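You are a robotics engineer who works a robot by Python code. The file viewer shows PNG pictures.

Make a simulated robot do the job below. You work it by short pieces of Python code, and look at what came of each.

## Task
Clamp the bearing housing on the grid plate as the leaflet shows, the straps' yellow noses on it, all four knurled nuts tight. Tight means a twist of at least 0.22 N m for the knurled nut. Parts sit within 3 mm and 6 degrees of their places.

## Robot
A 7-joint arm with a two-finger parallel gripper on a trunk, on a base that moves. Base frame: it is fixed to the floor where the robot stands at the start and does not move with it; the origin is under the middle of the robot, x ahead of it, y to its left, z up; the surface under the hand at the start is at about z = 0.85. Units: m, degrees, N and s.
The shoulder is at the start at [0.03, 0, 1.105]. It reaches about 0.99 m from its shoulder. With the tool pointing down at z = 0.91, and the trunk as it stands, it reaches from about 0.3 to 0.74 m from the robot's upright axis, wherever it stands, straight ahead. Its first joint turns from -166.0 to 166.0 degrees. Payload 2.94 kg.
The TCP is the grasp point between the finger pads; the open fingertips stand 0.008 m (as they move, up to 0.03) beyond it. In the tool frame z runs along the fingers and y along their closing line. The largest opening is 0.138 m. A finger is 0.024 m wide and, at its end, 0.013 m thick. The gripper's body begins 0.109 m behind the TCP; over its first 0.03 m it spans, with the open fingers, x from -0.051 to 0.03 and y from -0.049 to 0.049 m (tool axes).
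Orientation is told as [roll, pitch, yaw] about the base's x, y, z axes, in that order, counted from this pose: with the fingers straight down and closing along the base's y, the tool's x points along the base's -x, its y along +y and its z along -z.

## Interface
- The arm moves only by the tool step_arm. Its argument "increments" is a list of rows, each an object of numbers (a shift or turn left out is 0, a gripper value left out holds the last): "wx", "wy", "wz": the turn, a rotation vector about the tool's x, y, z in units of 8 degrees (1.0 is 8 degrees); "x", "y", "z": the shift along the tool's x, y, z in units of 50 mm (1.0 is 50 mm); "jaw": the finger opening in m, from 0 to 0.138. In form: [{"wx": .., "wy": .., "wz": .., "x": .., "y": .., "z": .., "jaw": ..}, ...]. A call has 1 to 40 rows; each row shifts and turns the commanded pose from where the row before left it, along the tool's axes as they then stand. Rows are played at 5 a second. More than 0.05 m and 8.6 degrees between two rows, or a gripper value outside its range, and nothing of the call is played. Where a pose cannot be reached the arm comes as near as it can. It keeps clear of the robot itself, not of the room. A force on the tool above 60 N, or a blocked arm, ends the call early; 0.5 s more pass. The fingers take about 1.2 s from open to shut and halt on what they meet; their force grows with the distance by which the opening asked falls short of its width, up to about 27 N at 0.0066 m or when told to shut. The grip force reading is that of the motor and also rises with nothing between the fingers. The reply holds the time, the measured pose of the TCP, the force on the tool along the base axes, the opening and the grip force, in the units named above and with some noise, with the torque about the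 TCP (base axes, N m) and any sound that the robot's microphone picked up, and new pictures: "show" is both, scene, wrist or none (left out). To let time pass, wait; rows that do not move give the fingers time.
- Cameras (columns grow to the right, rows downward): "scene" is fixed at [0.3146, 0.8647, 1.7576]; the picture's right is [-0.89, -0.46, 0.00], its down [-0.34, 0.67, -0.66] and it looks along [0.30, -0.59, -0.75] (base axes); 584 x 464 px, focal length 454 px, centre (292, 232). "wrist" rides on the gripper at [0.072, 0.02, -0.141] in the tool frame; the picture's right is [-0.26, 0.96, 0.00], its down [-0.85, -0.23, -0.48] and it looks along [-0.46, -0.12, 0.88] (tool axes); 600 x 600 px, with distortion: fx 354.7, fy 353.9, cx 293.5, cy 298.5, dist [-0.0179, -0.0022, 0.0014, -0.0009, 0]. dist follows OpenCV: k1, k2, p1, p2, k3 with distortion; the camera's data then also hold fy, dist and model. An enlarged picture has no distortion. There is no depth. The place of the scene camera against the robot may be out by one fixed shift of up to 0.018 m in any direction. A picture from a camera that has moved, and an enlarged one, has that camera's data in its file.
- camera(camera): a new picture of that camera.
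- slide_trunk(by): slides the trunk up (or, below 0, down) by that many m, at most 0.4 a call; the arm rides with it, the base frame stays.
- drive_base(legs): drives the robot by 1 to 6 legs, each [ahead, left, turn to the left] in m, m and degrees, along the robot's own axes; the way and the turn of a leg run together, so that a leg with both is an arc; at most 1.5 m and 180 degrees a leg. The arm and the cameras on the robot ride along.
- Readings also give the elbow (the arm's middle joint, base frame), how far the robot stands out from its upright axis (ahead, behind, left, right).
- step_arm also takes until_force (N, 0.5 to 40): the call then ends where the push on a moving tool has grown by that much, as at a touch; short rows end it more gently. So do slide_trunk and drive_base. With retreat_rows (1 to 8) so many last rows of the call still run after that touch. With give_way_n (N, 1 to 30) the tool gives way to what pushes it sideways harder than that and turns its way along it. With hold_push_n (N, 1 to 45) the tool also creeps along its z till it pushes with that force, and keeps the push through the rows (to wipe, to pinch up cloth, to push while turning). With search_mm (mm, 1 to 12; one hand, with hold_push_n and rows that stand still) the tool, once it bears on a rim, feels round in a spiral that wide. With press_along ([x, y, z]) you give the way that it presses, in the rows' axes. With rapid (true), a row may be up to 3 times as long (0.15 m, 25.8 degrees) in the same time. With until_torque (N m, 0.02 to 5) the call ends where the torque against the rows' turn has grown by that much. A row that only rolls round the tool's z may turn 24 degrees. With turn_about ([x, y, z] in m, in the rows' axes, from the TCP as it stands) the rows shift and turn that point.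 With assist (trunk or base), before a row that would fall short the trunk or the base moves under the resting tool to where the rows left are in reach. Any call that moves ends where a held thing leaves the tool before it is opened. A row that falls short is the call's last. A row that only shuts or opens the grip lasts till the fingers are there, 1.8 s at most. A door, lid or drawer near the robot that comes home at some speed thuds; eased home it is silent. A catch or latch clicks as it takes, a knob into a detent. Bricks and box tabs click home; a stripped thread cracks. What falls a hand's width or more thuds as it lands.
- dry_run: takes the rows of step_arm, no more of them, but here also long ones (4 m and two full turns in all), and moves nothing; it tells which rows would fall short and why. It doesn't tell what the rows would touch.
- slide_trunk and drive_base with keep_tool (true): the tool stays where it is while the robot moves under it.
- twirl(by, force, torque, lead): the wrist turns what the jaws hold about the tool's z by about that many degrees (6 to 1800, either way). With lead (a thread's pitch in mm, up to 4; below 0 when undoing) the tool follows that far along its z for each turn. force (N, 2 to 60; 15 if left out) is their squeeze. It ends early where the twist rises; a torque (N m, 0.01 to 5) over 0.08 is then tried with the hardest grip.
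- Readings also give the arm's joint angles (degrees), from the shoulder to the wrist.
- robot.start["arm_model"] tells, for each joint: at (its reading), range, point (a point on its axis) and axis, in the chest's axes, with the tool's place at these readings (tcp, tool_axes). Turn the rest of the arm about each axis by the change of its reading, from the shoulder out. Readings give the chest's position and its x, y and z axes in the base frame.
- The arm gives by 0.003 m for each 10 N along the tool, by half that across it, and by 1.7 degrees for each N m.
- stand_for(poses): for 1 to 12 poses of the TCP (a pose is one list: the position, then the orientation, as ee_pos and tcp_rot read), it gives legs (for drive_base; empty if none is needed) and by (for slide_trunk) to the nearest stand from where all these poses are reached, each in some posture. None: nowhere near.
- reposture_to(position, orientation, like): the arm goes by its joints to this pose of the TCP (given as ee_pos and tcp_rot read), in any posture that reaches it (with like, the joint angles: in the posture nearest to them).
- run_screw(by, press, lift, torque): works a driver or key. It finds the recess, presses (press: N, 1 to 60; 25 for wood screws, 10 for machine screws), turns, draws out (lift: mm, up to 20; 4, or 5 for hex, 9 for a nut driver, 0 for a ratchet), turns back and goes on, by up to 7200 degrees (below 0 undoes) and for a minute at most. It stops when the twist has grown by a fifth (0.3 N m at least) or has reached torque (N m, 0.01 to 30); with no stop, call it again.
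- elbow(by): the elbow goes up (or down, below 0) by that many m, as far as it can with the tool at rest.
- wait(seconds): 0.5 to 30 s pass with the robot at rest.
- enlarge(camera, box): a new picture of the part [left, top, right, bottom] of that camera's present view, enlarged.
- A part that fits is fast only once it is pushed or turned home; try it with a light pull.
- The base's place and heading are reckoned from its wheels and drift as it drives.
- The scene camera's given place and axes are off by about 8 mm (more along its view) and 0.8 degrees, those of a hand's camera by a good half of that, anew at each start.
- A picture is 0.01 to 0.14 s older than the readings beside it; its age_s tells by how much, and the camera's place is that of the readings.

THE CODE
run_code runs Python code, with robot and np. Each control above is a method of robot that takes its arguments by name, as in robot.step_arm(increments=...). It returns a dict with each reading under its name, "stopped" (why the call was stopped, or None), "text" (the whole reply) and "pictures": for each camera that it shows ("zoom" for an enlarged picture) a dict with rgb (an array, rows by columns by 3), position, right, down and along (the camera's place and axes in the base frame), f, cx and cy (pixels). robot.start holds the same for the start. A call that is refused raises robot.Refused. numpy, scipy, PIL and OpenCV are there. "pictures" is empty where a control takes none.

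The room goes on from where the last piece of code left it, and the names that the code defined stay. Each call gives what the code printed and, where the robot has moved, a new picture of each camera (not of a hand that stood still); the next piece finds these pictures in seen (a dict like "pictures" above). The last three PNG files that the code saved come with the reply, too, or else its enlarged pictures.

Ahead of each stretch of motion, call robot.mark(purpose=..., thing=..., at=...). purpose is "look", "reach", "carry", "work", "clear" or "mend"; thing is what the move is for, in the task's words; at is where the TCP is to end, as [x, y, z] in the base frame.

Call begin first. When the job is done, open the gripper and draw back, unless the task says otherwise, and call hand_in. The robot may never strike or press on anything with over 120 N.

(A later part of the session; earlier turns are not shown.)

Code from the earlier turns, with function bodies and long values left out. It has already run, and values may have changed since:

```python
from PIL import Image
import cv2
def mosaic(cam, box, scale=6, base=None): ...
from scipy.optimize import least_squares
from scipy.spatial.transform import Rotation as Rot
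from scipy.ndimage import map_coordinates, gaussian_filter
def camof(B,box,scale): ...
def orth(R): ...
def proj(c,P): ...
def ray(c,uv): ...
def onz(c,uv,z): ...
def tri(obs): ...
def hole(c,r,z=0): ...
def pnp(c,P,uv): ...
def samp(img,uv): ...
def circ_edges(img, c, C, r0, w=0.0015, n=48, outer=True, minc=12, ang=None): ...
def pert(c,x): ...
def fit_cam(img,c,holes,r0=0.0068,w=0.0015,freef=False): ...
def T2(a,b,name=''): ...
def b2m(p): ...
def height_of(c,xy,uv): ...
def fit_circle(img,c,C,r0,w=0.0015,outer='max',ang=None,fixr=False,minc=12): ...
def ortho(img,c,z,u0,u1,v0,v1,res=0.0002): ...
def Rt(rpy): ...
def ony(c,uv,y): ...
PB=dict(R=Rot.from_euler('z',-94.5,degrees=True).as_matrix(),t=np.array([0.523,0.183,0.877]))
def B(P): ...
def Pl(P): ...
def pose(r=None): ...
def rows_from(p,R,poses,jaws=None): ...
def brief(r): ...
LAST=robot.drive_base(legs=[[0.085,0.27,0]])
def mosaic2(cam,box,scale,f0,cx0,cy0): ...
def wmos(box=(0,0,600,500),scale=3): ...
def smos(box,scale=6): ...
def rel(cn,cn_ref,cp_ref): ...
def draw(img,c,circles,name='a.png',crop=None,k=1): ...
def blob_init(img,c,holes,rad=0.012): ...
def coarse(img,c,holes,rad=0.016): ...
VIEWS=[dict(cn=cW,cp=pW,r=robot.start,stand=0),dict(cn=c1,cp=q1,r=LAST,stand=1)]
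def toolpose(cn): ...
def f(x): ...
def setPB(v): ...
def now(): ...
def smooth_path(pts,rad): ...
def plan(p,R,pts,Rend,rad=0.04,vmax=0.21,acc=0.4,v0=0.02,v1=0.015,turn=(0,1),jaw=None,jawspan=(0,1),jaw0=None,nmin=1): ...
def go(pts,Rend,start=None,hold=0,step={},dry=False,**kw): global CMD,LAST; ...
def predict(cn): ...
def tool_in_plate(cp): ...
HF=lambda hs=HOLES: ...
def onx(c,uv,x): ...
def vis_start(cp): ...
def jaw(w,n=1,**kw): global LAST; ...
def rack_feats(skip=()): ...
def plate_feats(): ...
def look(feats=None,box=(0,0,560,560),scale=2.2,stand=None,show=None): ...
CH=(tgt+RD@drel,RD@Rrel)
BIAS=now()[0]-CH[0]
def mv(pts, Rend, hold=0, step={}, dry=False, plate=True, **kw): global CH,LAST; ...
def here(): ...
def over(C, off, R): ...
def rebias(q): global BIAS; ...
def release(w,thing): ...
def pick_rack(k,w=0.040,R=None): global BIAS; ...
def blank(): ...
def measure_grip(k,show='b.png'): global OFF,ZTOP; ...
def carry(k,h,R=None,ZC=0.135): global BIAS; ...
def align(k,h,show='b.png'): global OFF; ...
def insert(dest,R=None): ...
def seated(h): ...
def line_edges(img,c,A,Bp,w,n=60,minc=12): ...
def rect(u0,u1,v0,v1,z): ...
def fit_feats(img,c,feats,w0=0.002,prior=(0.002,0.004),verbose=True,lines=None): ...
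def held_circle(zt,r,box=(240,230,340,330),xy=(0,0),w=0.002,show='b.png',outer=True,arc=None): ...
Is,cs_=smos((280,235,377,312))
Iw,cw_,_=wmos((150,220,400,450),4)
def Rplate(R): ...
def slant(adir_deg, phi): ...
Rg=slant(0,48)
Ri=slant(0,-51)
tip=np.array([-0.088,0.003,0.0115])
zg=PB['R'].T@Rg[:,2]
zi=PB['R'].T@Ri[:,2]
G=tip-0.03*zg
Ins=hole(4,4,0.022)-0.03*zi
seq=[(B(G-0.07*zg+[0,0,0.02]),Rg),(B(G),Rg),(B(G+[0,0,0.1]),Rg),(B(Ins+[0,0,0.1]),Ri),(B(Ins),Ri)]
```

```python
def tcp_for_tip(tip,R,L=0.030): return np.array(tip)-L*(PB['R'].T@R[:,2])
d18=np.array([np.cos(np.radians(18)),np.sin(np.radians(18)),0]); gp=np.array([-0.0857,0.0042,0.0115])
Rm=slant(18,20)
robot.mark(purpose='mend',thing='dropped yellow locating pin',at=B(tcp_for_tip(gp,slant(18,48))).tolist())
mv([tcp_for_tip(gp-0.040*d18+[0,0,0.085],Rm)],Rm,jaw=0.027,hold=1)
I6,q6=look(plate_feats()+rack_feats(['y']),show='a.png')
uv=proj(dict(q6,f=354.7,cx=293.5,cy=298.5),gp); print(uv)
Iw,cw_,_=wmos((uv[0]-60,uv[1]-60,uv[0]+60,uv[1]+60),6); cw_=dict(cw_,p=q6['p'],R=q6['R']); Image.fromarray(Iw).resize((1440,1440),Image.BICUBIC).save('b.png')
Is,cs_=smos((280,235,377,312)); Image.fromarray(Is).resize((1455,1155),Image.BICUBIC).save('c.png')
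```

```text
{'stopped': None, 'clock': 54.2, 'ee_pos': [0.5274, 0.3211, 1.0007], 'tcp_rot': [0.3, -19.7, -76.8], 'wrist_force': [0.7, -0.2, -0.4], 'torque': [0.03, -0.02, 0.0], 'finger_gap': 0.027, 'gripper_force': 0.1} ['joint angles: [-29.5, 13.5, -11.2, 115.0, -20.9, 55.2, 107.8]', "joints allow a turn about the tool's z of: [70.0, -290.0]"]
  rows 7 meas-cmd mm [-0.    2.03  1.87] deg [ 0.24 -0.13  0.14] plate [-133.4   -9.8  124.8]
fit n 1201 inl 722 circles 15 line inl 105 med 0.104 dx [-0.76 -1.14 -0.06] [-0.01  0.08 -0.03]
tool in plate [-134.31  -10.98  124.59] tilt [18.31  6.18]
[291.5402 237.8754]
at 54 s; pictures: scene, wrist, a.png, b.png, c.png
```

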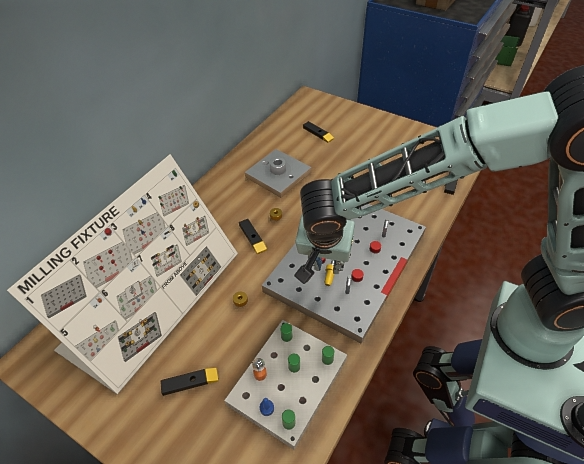

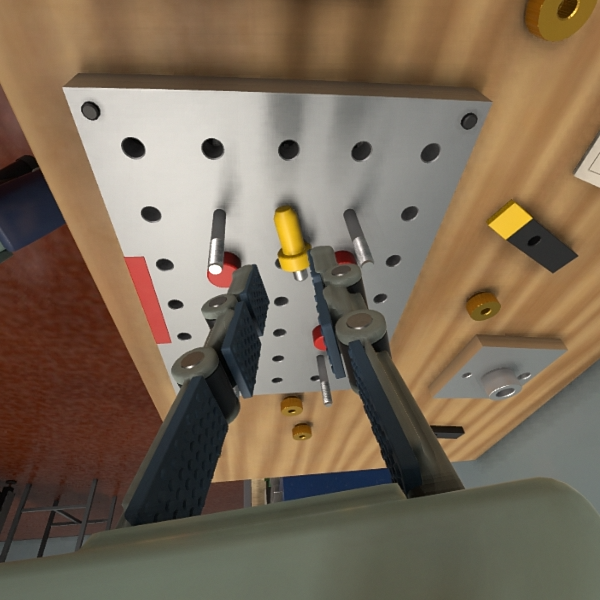

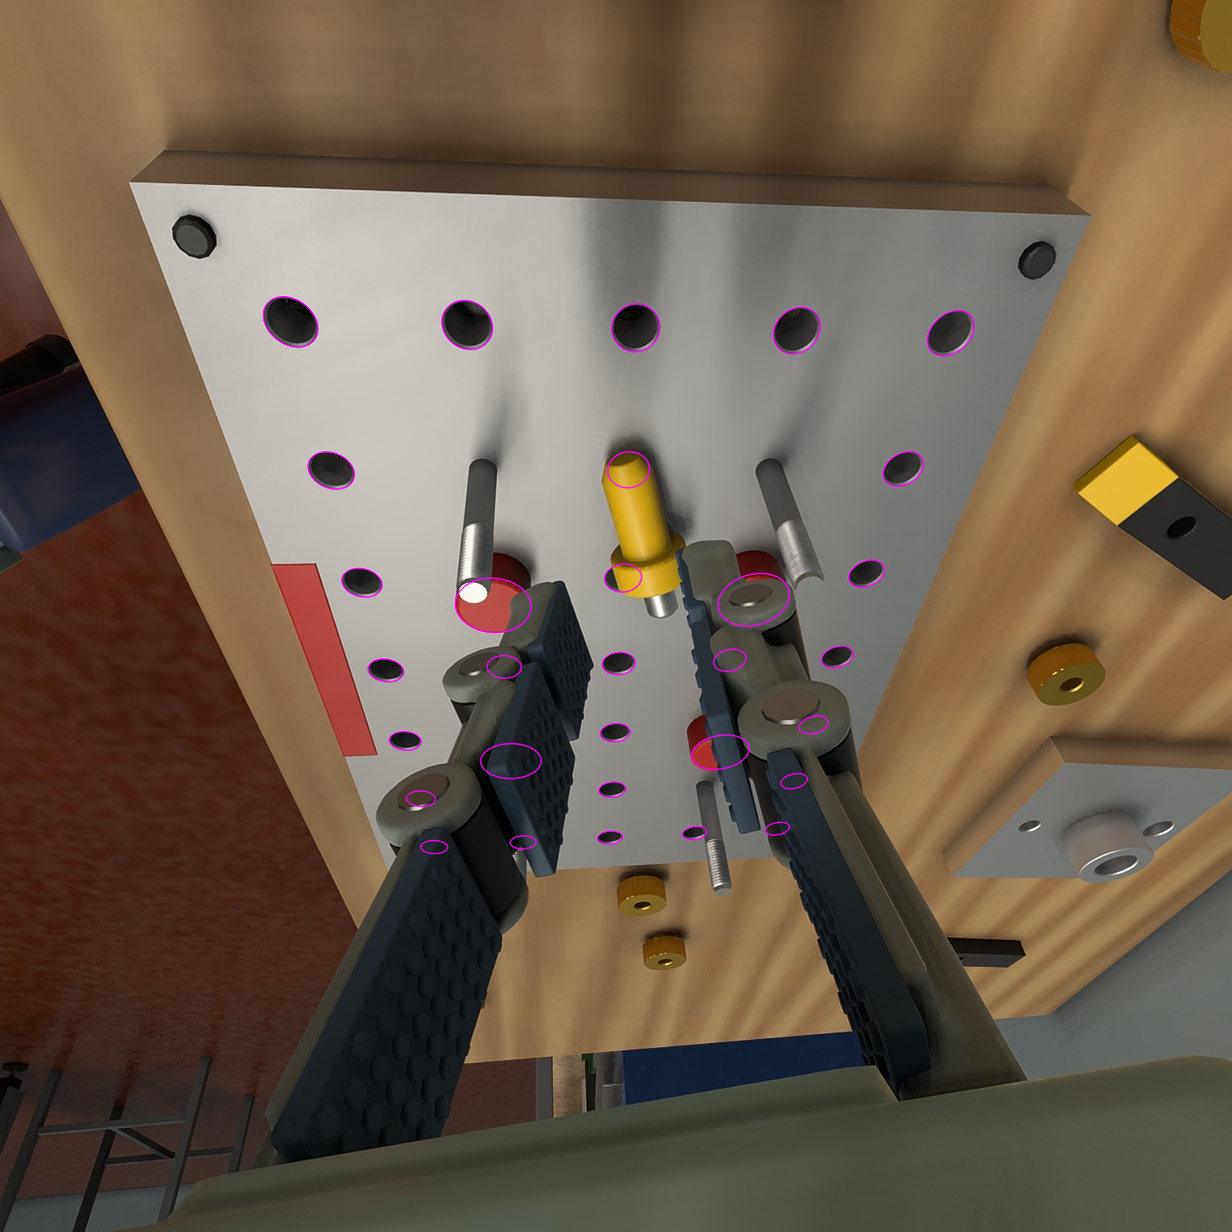

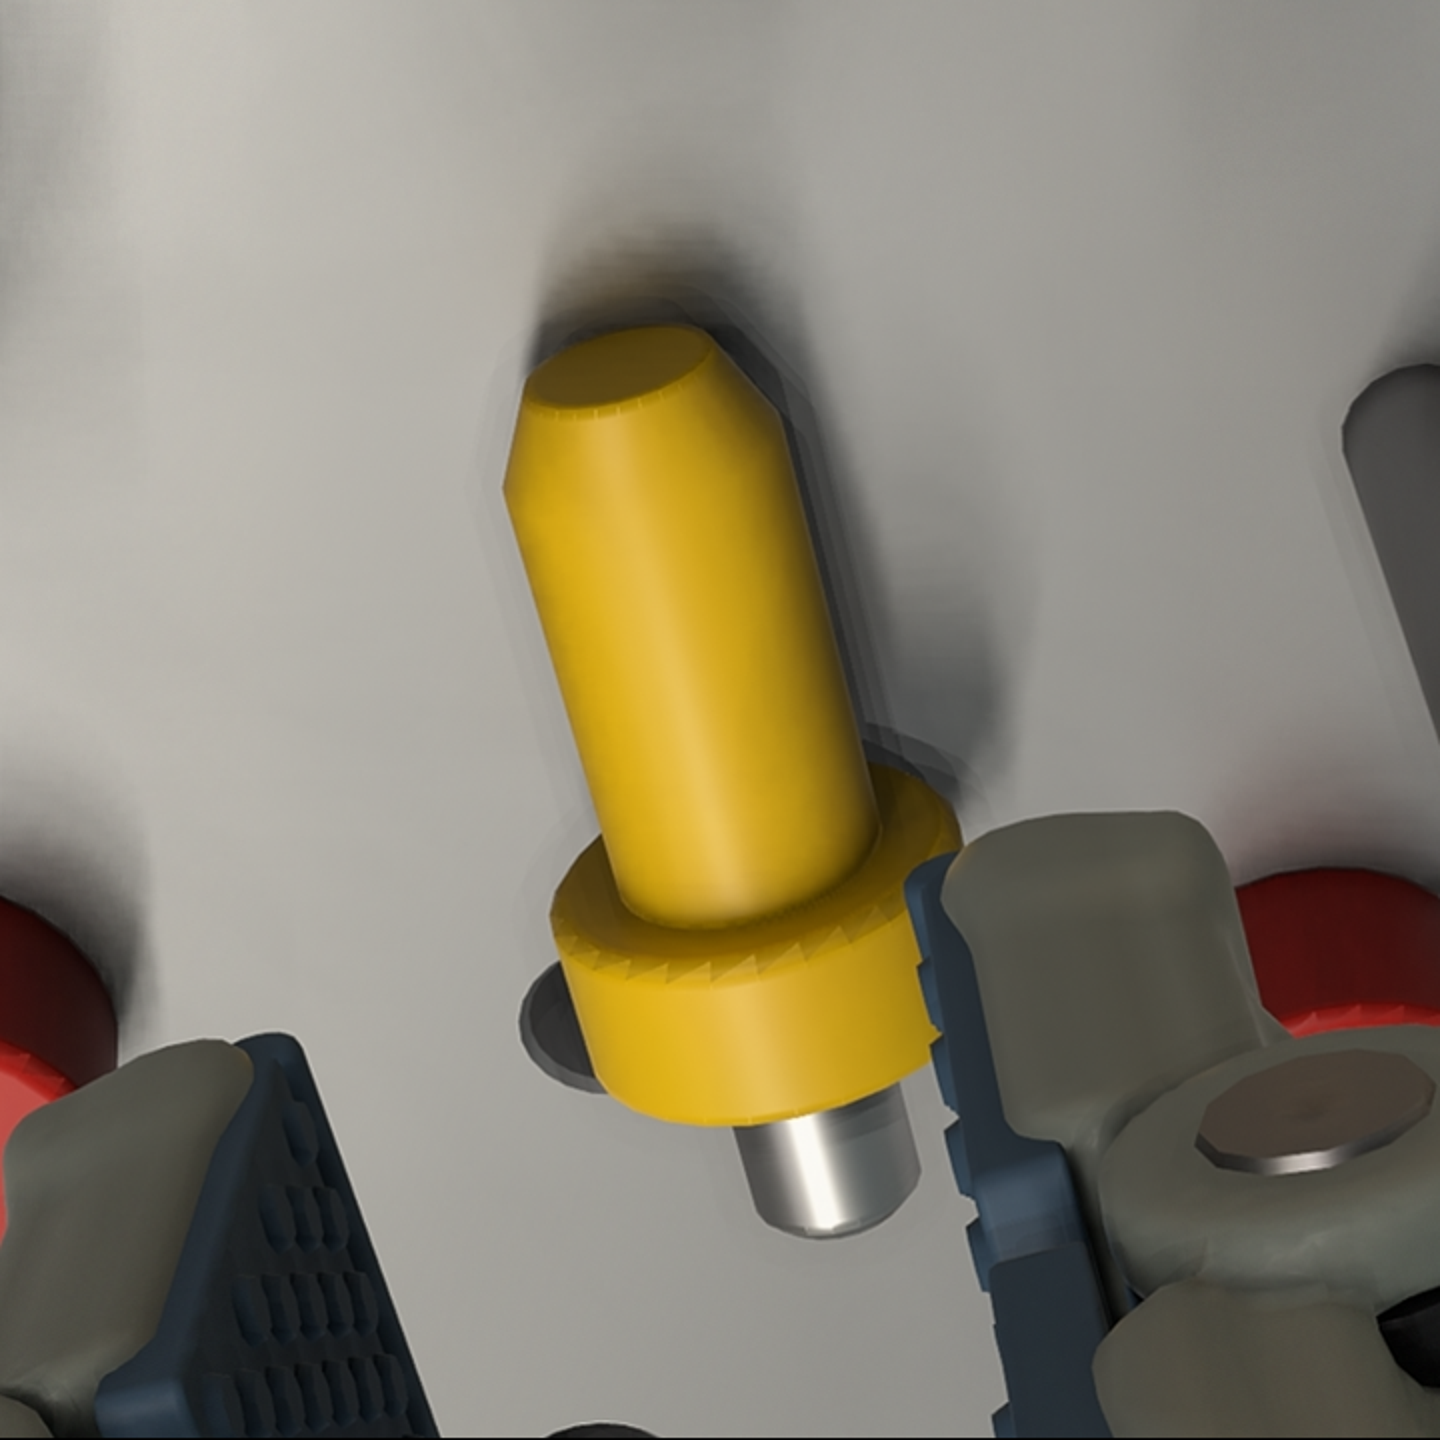

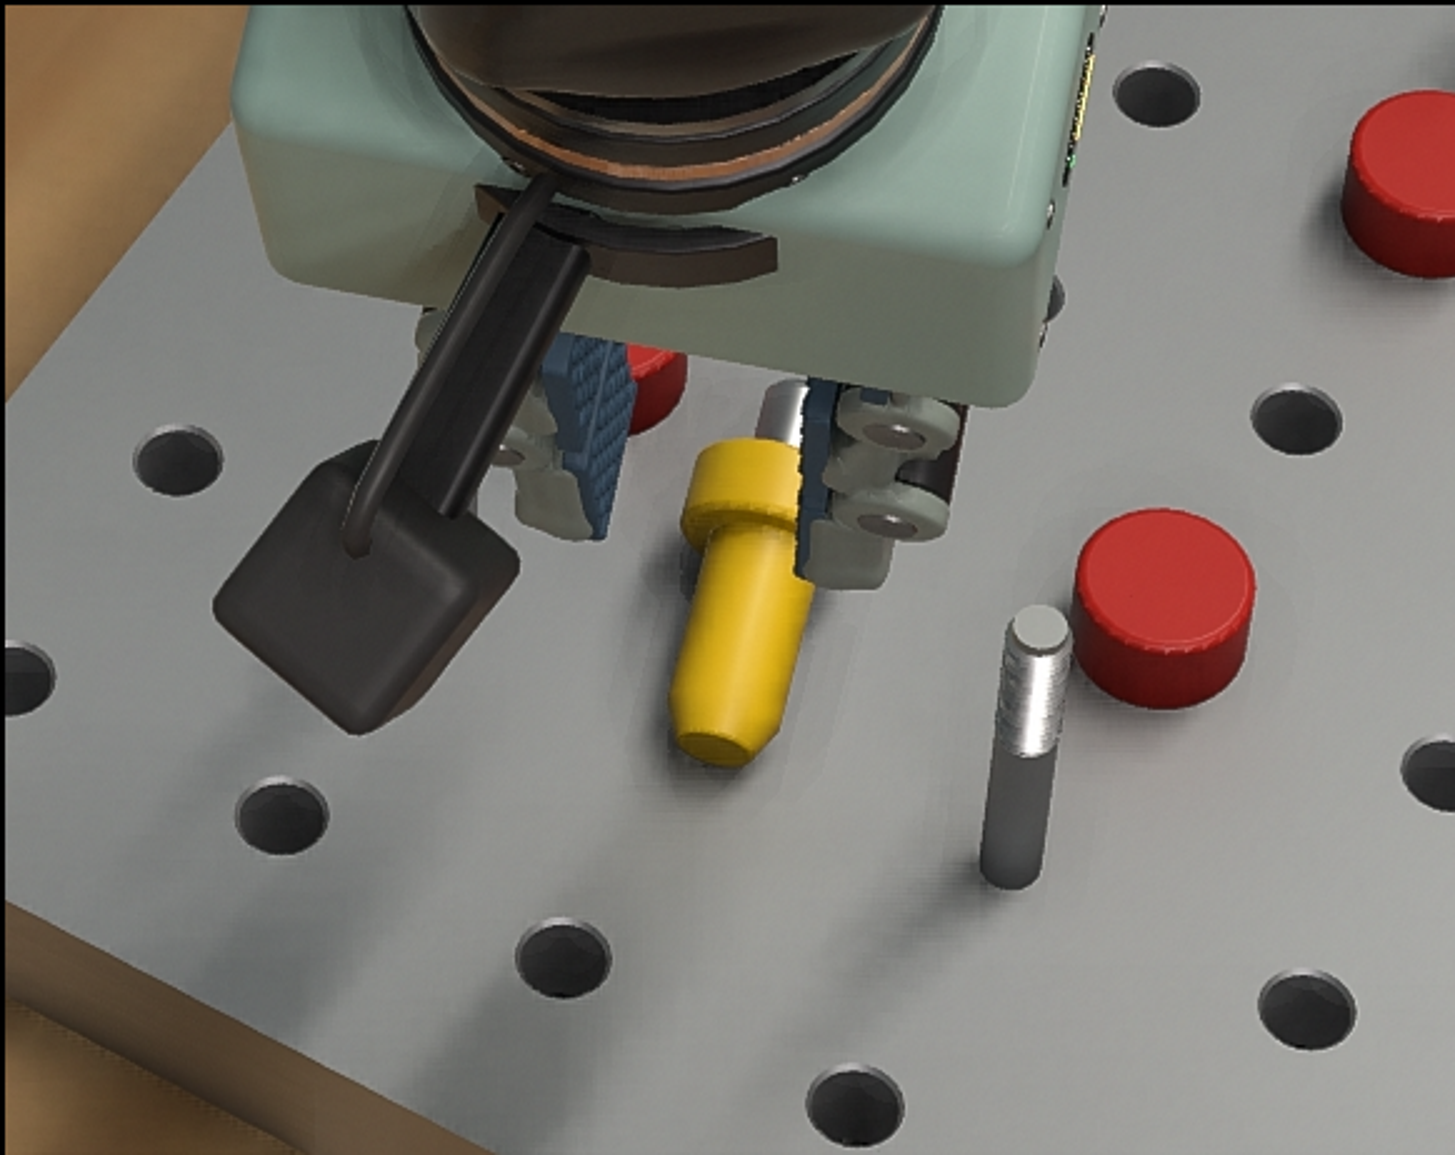

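```python
PROF=dict(y=[[(0,.014),(.0108,.014),(.012,.0128)],[(.012,.009),(.040,.009),(.0475,.0061),(.048,.0056)]],
          b=[[(0,.014),(.0108,.014),(.012,.0128)],[(.012,.006),(.040,.006),(.0475,.0031),(.048,.0026)]])
def frame(a):
    a=a/np.linalg.norm(a); e=np.cross(a,[0.3,0.8,0.52]); e/=np.linalg.norm(e); return a,e,np.cross(a,e)
TH=np.linspace(0,2*np.pi,72,endpoint=False)
def hulls(c,O,a,prof):
    a,e1,e2=frame(a); out=[]
    for seg in prof:
        P=np.vstack([O+h*a+r*(np.cos(TH)[:,None]*e1+np.sin(TH)[:,None]*e2) for h,r in seg])
        uv=proj(c,P); from scipy.spatial import ConvexHull
        out.append((ConvexHull(uv),uv))
    return out
def sdist(c,O,a,prof,pts):
    return np.min([(pts@H.equations[:,:2].T+H.equations[:,2]).max(1) for H,_ in hulls(c,O,a,prof)],0)
def yellow_pts(img,c,O,a,prof,near=25):
    im=gaussian_filter(img.astype(np.float32),[0.8,0.8,0]); s=(im[...,0]-im[...,2])/(im[...,0]+im[...,2]+10)
    m=((s>0.42)&(im[...,1]>0.55*im[...,0])).astype(np.uint8)
    cs,_=cv2.findContours(cv2.resize(m,None,fx=2,fy=2,interpolation=cv2.INTER_NEAREST),cv2.RETR_LIST,cv2.CHAIN_APPROX_NONE)
    pts=(np.vstack([k[:,0] for k in cs if len(k)>150])[::4]+0.5)/2
    return pts[abs(sdist(c,O,a,prof,pts))<near]
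def fit_rev(obs,O,a,prof,ptsfn=yellow_pts,near=25):
    a,e1,e2=frame(np.array(a,float)); O=np.array(O,float)
    PT=[ptsfn(I,c,O,a,prof,near) for I,c in obs]
    def un(x): 
        b=a+x[3]*e1+x[4]*e2; return O+x[:3],b/np.linalg.norm(b)
    def f(x):
        o,b=un(x); return np.concatenate([sdist(c,o,b,prof,p)*np.linalg.norm(o-c['p'])/c['f']*1e3 for (I,c),p in zip(obs,PT)])
    x=np.zeros(5)
    for fs in (1.0,0.3,0.1):
        s=least_squares(f,x,loss='cauchy',f_scale=fs,x_scale=[1e-3]*3+[0.02]*2,diff_step=None); x=s.x
    o,b=un(x); print('rev fit n',[len(p) for p in PT],'med',round(np.median(abs(s.fun)),3),'base',np.round(o*1e3,2),'axis',b)
    return o,b
def draw_rev(I,c,O,a,prof,name,k=2):
    im=cv2.resize(I,None,fx=k,fy=k,interpolation=cv2.INTER_CUBIC)
    for H,uv in hulls(c,O,a,prof): cv2.polylines(im,[np.int32((uv[H.vertices]*k-0.5)*16)],True,(255,0,255),1,cv2.LINE_AA,4)
    Image.fromarray(im).save(name)
a0=-np.array([d18[0],d18[1],0.17]); a0/=np.linalg.norm(a0); O0=np.array([-0.1095,-0.0035,0.008])-0.048*a0
Op,ap=fit_rev([(Iw,cw_),(Is,cs_)],O0,a0,PROF['y'])
Op,ap=fit_rev([(Iw,cw_),(Is,cs_)],Op,ap,PROF['y'],near=5)
print('dir',np.degrees(np.arctan2(-ap[1],-ap[0])),'elev',np.degrees(np.arcsin(-ap[2])))
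draw_rev(Iw,cw_,Op,ap,PROF['y']+[[(0,.0058),(-.013,.0058),(-.015,.004)]],'a.png')
```

```text
rev fit n [554, 176] med 0.111 base [-61.07  10.38  11.55] axis [-0.9457 -0.2691 -0.1821]
rev fit n [524, 147] med 0.093 base [-61.09  10.38  11.56] axis [-0.9459 -0.2692 -0.1813]
dir 15.884580555227899 elev 10.44757905096752
at 54 s; pictures: a.png
```

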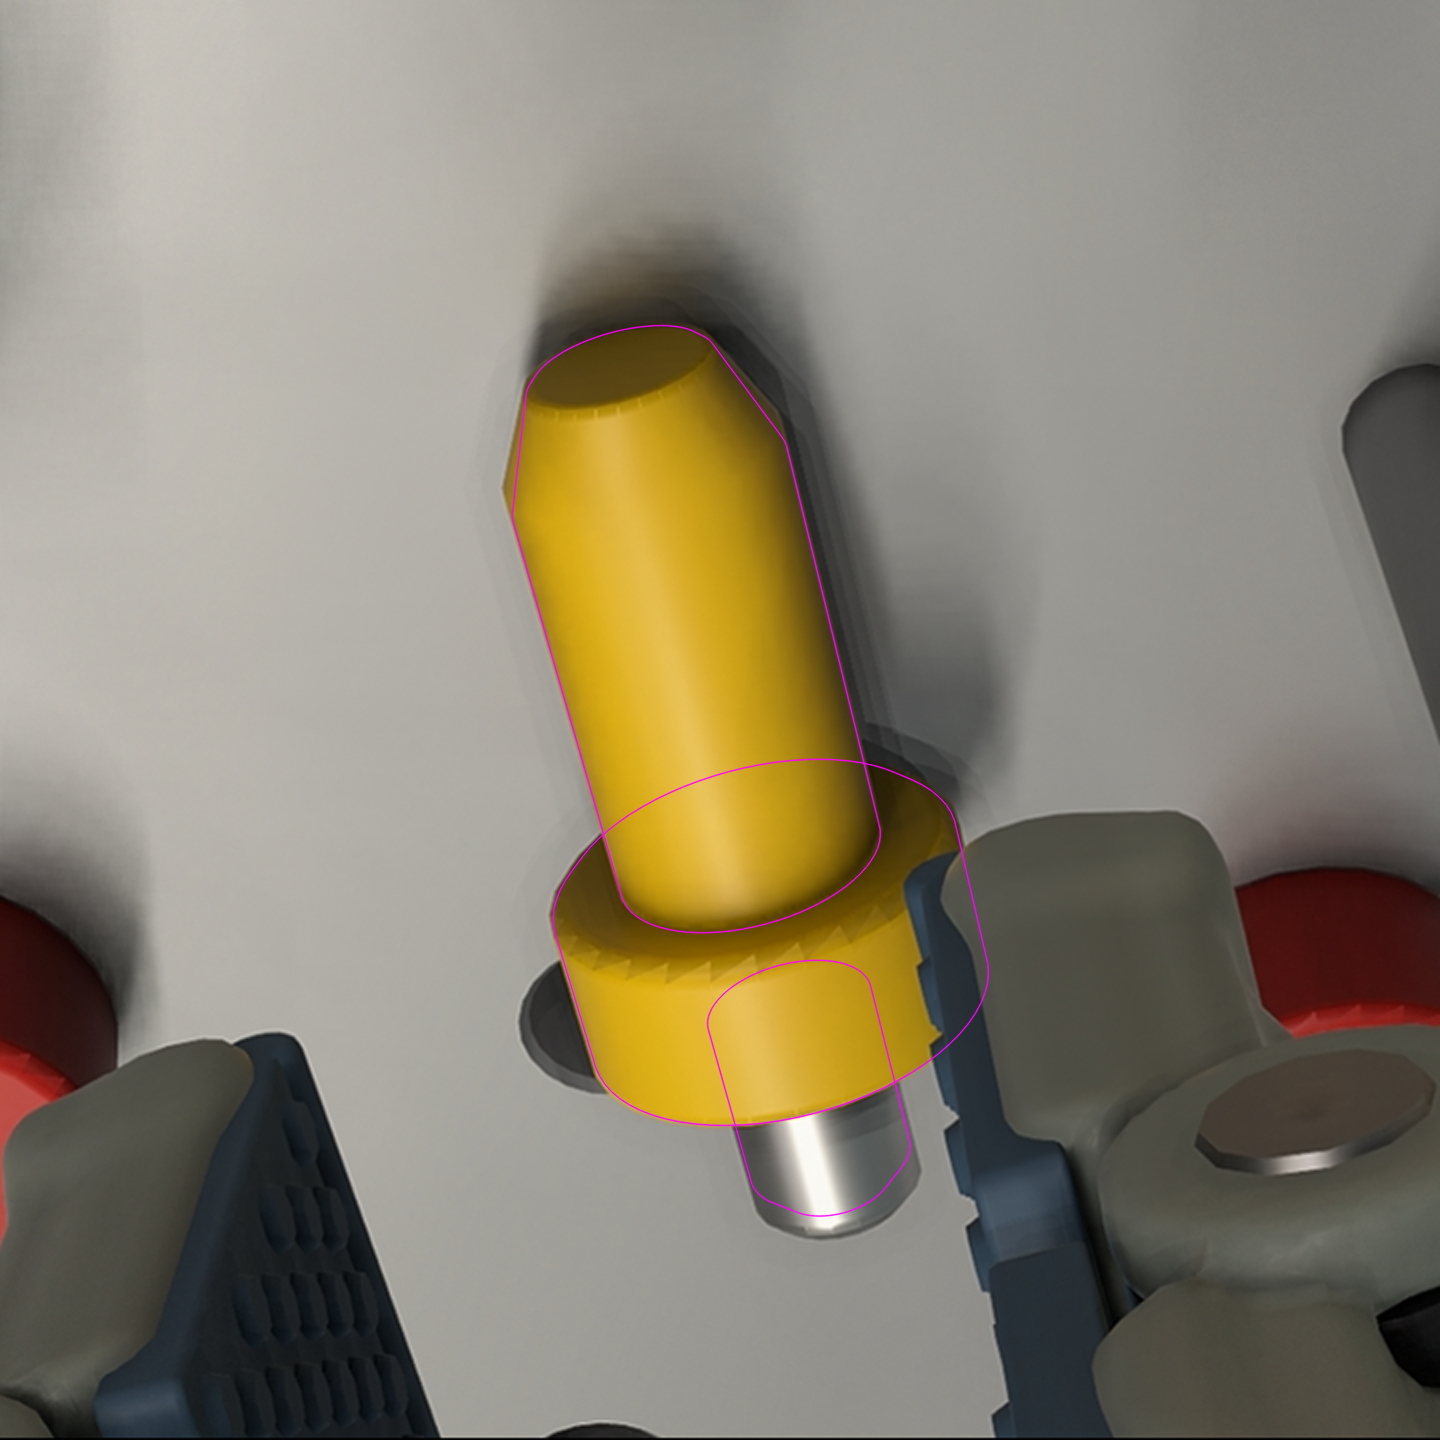

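```python
PROF=dict(y=[[(0,.014),(.0108,.014),(.012,.0128)],[(.012,.009),(.042,.009),(.0475,.0061),(.048,.0056)]],
          b=[[(0,.014),(.0108,.014),(.012,.0128)],[(.012,.006),(.042,.006),(.0475,.0031),(.048,.0026)]])
SHANK=[[(0,.006),(-.0145,.006),(-.016,.0045)]]
el=np.arctan(5/31.2)
def un(x):
    a=-np.array([np.cos(x[2])*np.cos(el),np.sin(x[2])*np.cos(el),np.sin(el)])
    return np.array([x[0],x[1],0.014*np.cos(el)+0.0108*np.sin(el)]),a
for obs in ([(Iw,cw_)],[(Is,cs_)],[(Iw,cw_),(Is,cs_)]):
    PT=[yellow_pts(I,c,Op,ap,PROF['y'],6) for I,c in obs]
    x=np.array([-0.064,0.0095,np.radians(16)])
    for fs in (1,0.3,0.1):
        s=least_squares(lambda x:np.concatenate([sdist(c,*un(x),PROF['y'],p)*np.linalg.norm(Op-c['p'])/c['f']*1e3 for (I,c),p in zip(obs,PT)]),x,loss='cauchy',f_scale=fs,x_scale=[1e-3,1e-3,0.02]); x=s.x
    print(un(x)[0]*1e3,np.degrees(x[2]),np.median(abs(s.fun)))
Op,ap=un(x); adir=np.degrees(x[2])
draw_rev(Iw,cw_,Op,ap,PROF['y']+SHANK,'a.png')
```

```text
[-64.0609  10.1017  15.5326] 15.810585917493102 0.16115888173898357
[-63.6707   9.1166  15.5326] 15.591999163449959 0.34530931081001137
[-64.0485  10.1043  15.5326] 15.841284509392702 0.24897287749926886
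at 54 s; pictures: a.png
```

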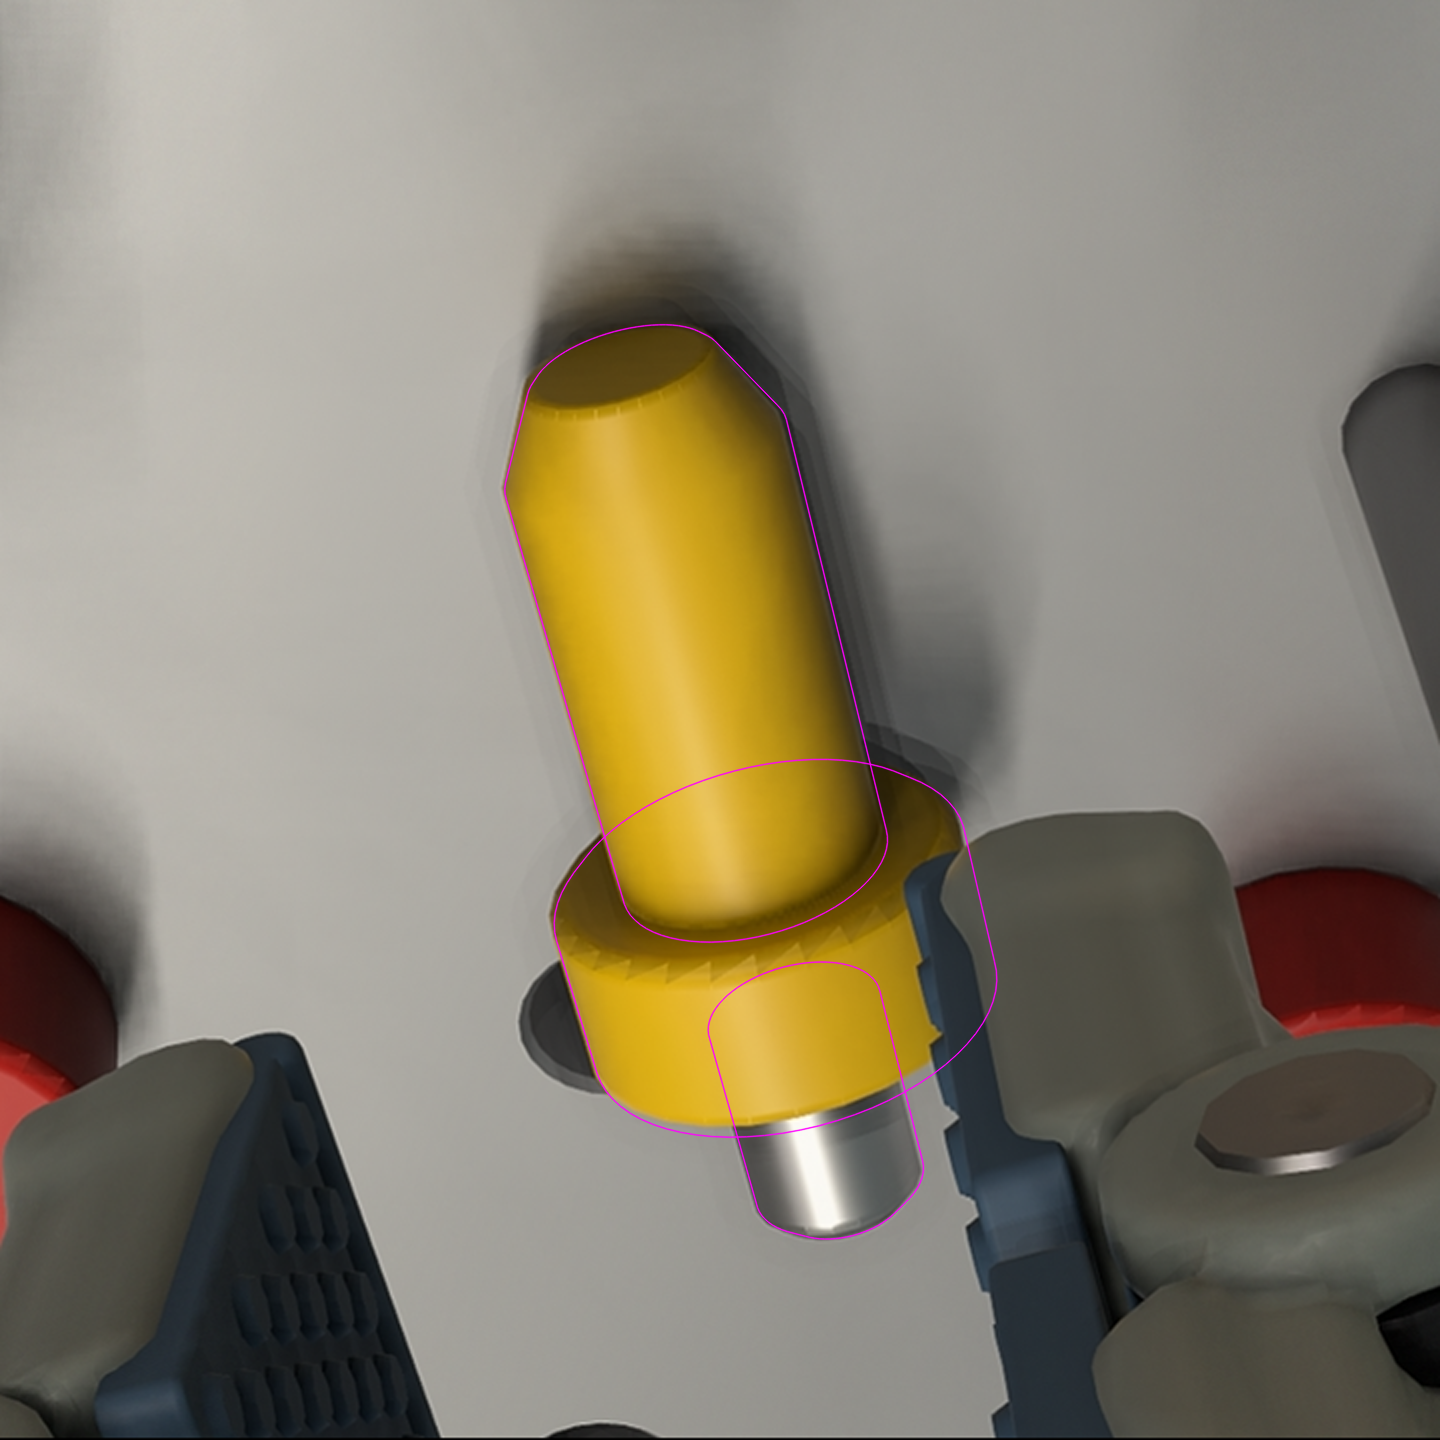

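```python
rebias(q6); print(BIAS*1e3)
Op=np.array([-0.0641,0.0098,0.0155]); Rg=slant(15.8,48); zg=PB['R'].T@Rg[:,2]
tipg=Op+0.0235*ap; tipg[2]=0.0108; G=tcp_for_tip(tipg,Rg); print(tipg)
mv([G-0.06*zg+[0,0,0.012],G-0.022*zg],Rg,rad=0.03,turn=(0,0.75),vmax=0.1,hold=1)
I7,q7=look(plate_feats()+rack_feats(['y']),show='a.png')
p,R=rebias(q7); print('bias',BIAS*1e3,'tip to go (tool)',R.T@(tipg-p-0.03*R[:,2])*1e3)
```

```text
[-1.1333  3.0432  1.6326]
[-0.0864  0.0035  0.0108]
{'stopped': None, 'clock': 55.8, 'ee_pos': [0.5304, 0.3091, 0.9209], 'tcp_rot': [0.0, -47.7, -79.2], 'wrist_force': [-0.6, -0.3, 0.1], 'torque': [0.03, -0.01, 0.0], 'finger_gap': 0.027, 'gripper_force': 0.0} ['joint angles: [-44.8, 35.0, -15.4, 114.3, -42.6, 59.1, 141.3]', "joints allow a turn about the tool's z of: [120.0, -330.0]"]
  rows 7 meas-cmd mm [-2.06  2.4   0.2 ] deg [ 0.19  0.05 -0.24] plate [-122.9   -7.9   44.2]
fit n 1190 inl 533 circles 8 line inl 85 med 0.184 dx [-0.76 -0.19  0.28] [-0.   -0.07  0.09]
tool in plate [-123.63   -7.86   44.63] tilt [40.92 11.44]
bias [-1.9317  3.1333  0.6691] tip to go (tool) [-0.9921  0.8902 21.53  ]
at 56 s; pictures: scene, wrist, a.png
```

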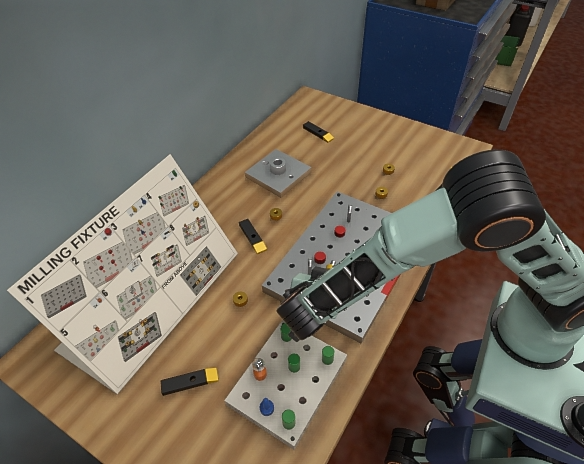

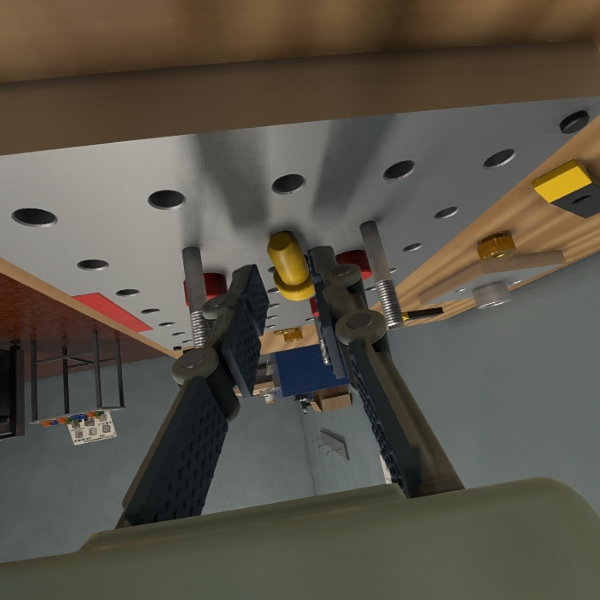

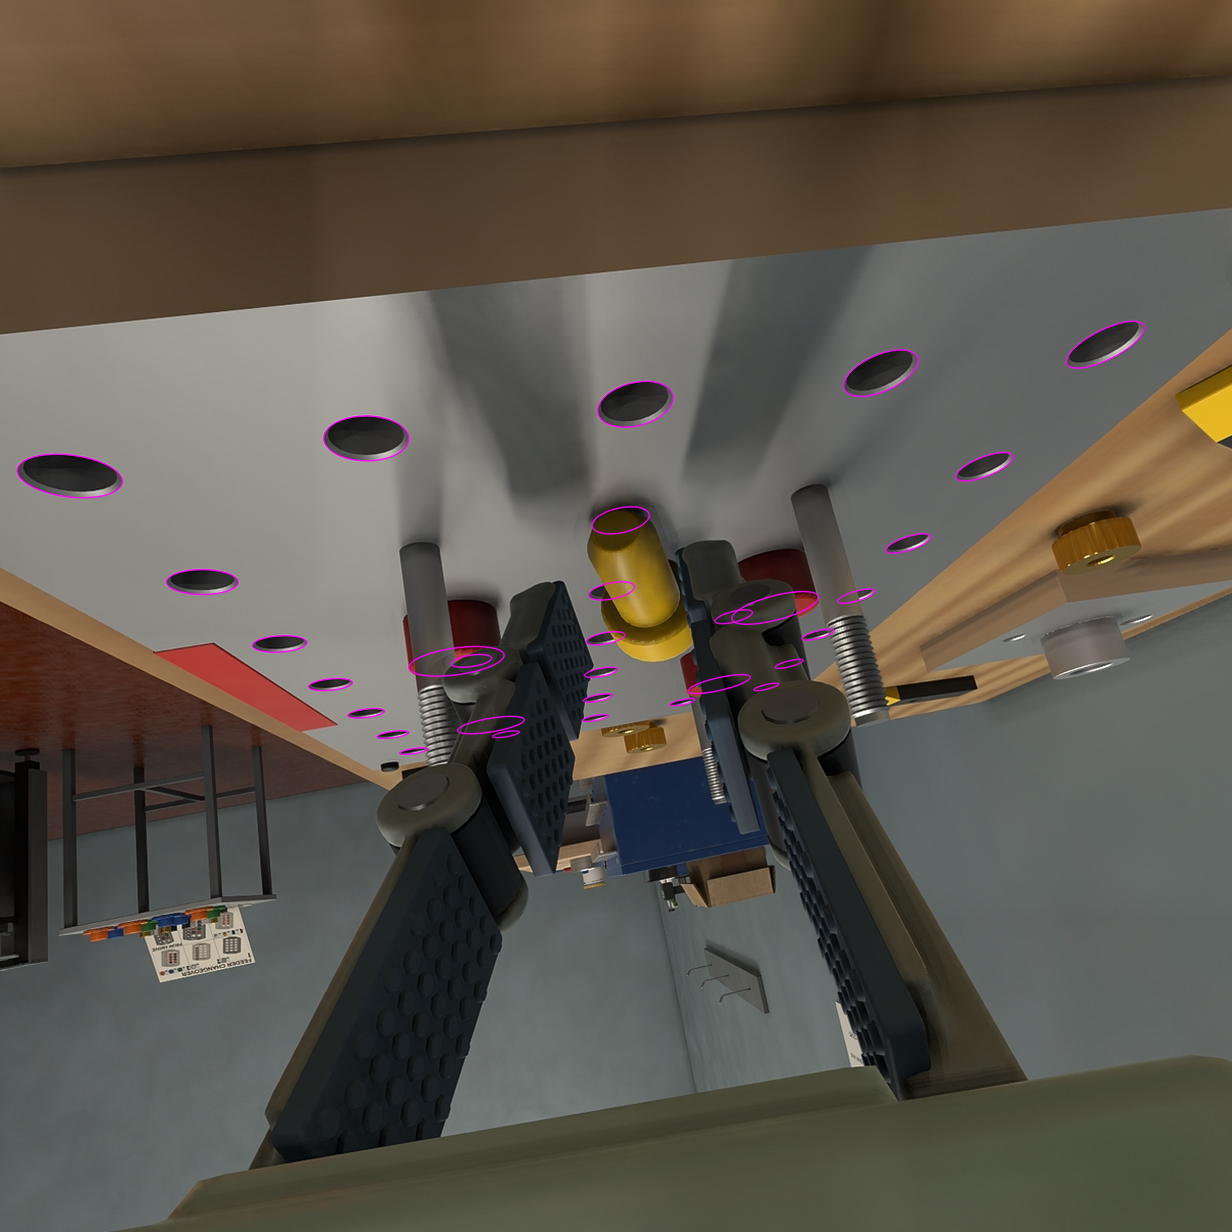

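```python
mv([G-0.012*zg,G],Rg,rad=0.004,vmax=0.025,step=dict(until_force=5))
if not LAST['stopped']:
    LAST=robot.step_arm(increments=[dict(jaw=0.021),dict(jaw=0.016),dict(jaw=0.0)]); brief(LAST)
I8,q8=look(plate_feats(),box=(0,100,600,373))
Iw,cw_,_=wmos((235,215,335,315),6); cw_=dict(cw_,p=q8['p'],R=q8['R'])
draw_rev(Iw,cw_,Op,ap,PROF['y'],'a.png')
```

```text
{'stopped': None, 'clock': 57.3, 'ee_pos': [0.5343, 0.2938, 0.9086], 'tcp_rot': [0.0, -47.7, -79.2], 'wrist_force': [0.6, -0.2, 0.4], 'torque': [0.02, 0.05, 0.0], 'finger_gap': 0.027, 'gripper_force': 0.1} ['joint angles: [-43.6, 36.5, -16.3, 115.1, -43.9, 56.2, 141.9]', "joints allow a turn about the tool's z of: [120.0, -330.0]"]
  rows 5 meas-cmd mm [-2.25  2.53  0.4 ] deg [ 0.17  0.06 -0.23] plate [-107.2   -2.9   30.6]
{'stopped': None, 'clock': 58.9, 'ee_pos': [0.5344, 0.2937, 0.9085], 'tcp_rot': [0.0, -47.7, -79.2], 'wrist_force': [-0.4, 0.1, -0.2], 'torque': [0.0, -0.02, -0.03], 'finger_gap': 0.0178, 'gripper_force': 26.9} ['mean force: [0.04, 0.06, 0.07]', 'joint angles: [-43.6, 36.5, -16.3, 115.2, -43.9, 56.2, 141.9]', "joints allow a turn about the tool's z of: [120.0, -330.0]"]
fit n 1052 inl 444 circles 6 line inl 61 med 0.208 dx [-1.3   0.19  0.43] [-0.01  0.03  0.09]
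tool in plate [-108.61   -2.31   30.84] tilt [40.86 11.45]
at 59 s; pictures: scene, wrist, a.png
```

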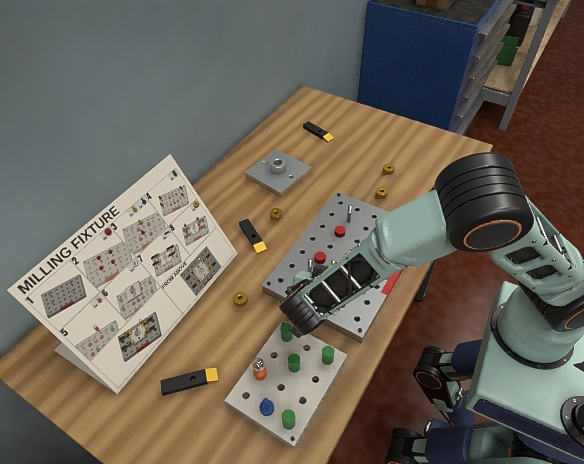

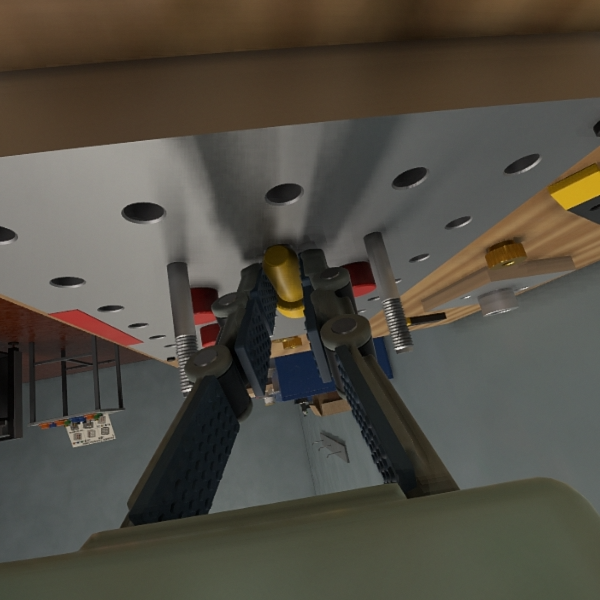

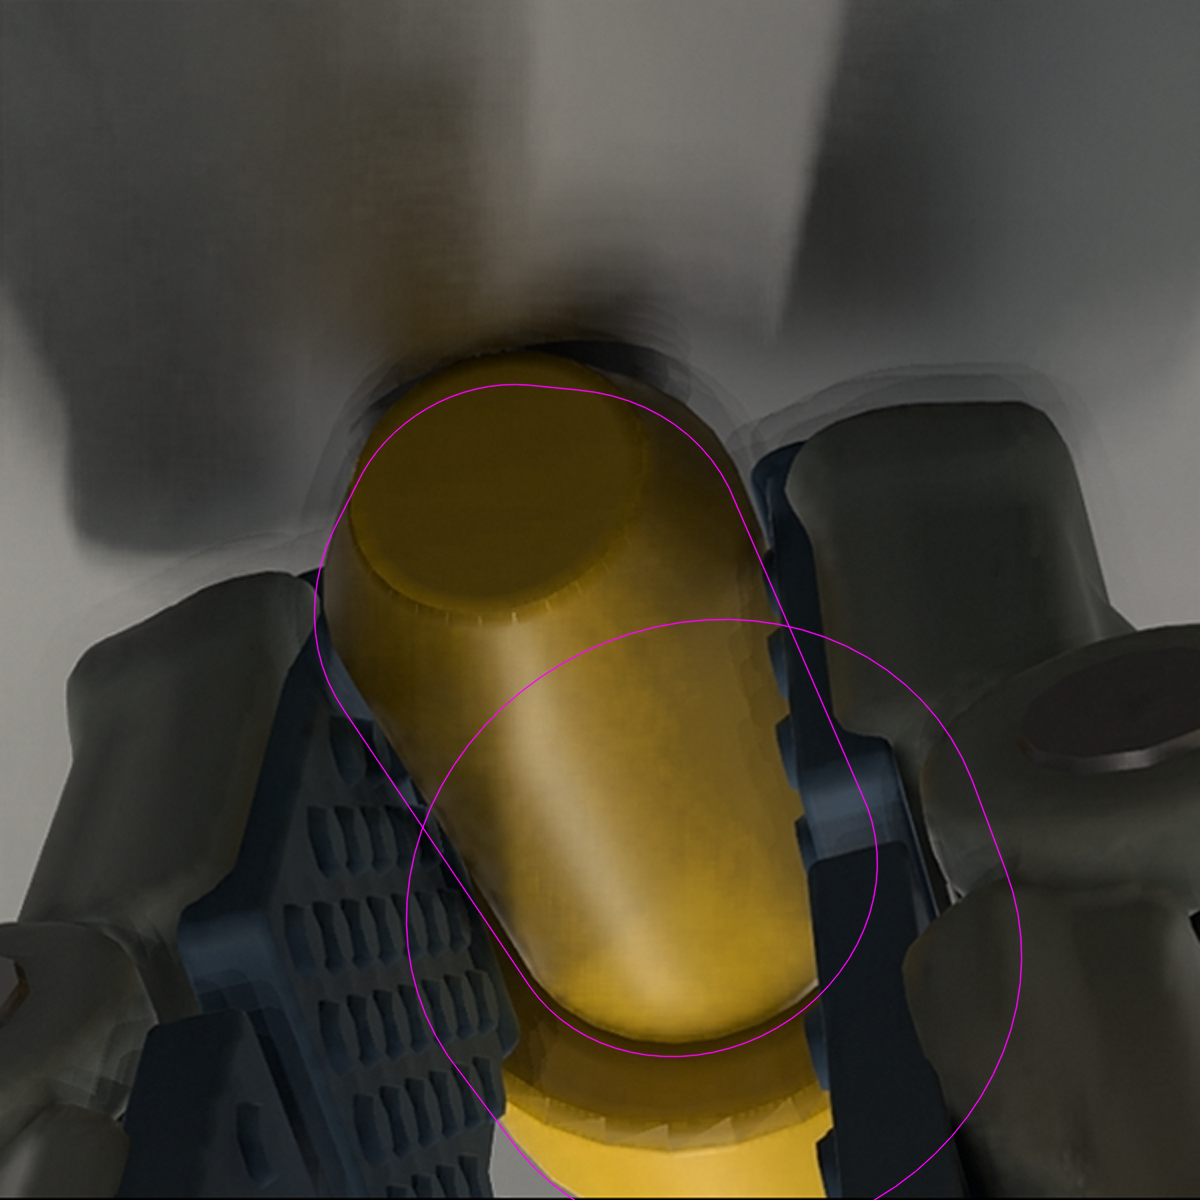

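```python
def mvp(pts,Rend,off,hold=0,step={},dry=False,**kw):
    # like mv, for the tool-frame point off
    global LAST,CH
    off=np.array(off); P=[B(q)-BIAS for q in pts]
    poses,jaws=plan(CH[0]+CH[1]@off,CH[1],P,Rend,**kw)
    poses=[(q-Q@off,Q) for q,Q in poses]
    poses+=[poses[-1]]*hold; jaws+=[None]*hold
    rows=rows_from(*CH,poses,jaws)
    if dry: print(len(rows),robot.dry_run(increments=rows)['text']); return poses
    LAST=robot.step_arm(increments=rows,**step); brief(LAST); q,Q=now()
    if LAST['stopped']: print('STOPPED',LAST['stopped']); CH=(q-BIAS,Q)
    else: CH=poses[-1]
    e=np.degrees(Rot.from_matrix(Q@CH[1].T).as_rotvec())
    print('  rows',len(rows),'meas-cmd mm',np.round((q-CH[0])*1e3,2),'deg',np.round(e,2),'plate',np.round(Pl(q+Q@off)*1e3,1))
    return LAST
p,R=rebias(q8)
a1=-np.array([np.cos(np.radians(15.8))*np.cos(np.radians(11)),np.sin(np.radians(15.8))*np.cos(np.radians(11)),np.sin(np.radians(11))])
Ot=R.T@(Op-p); at=R.T@a1; print(Ot*1e3,at)
Ri=slant(15.8,48-101); print(PB['R'].T@Ri@at)
TIP=np.array([0,0,0.03]); s0=Pl(CH[0]+CH[1]@TIP+BIAS)
e0=hole(4,4,0.030)+PB['R'].T@Ri@(TIP-Ot); print(s0,e0)
path=[[s0[0],s0[1],0.10],[e0[0],e0[1],0.10],e0]
ps2=mvp(path,Ri,TIP,rad=[(0.03,0.04),(0.04,0.03)],turn=(0.2,0.9),vmax=0.08,acc=0.2,hold=1,dry=True)
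for q,Q in ps2[::2]: print(np.round(Pl(q+Q@TIP+BIAS)*1e3),np.round(np.degrees(np.arcsin((PB['R'].T@Q[:,2])[:2]@[np.cos(.276),np.sin(.276)]))))
```

```text
[-19.6253  -0.3495  44.4725] [ 0.8009 -0.0023 -0.5989]
[-0.003  -0.0032  1.    ]
[-0.0872  0.0038  0.0108] [-0.0003  0.0503  0.0544]
23 every row is in reach
[-87.   4.  15.] 48.0
[-87.   4.  33.] 48.0
[-87.   4.  53.] 48.0
[-87.   4.  74.] 39.0
[-79.   8.  92.] 23.0
[-62.  17.  99.] 7.0
[-44.  27. 100.] -10.0
[-26.  37.  99.] -26.0
[-9. 46. 92.] -43.0
[-1. 50. 75.] -52.0
[-0. 50. 58.] -53.0
[-0. 50. 54.] -53.0
at 59 s; pictures: scene, wrist
```

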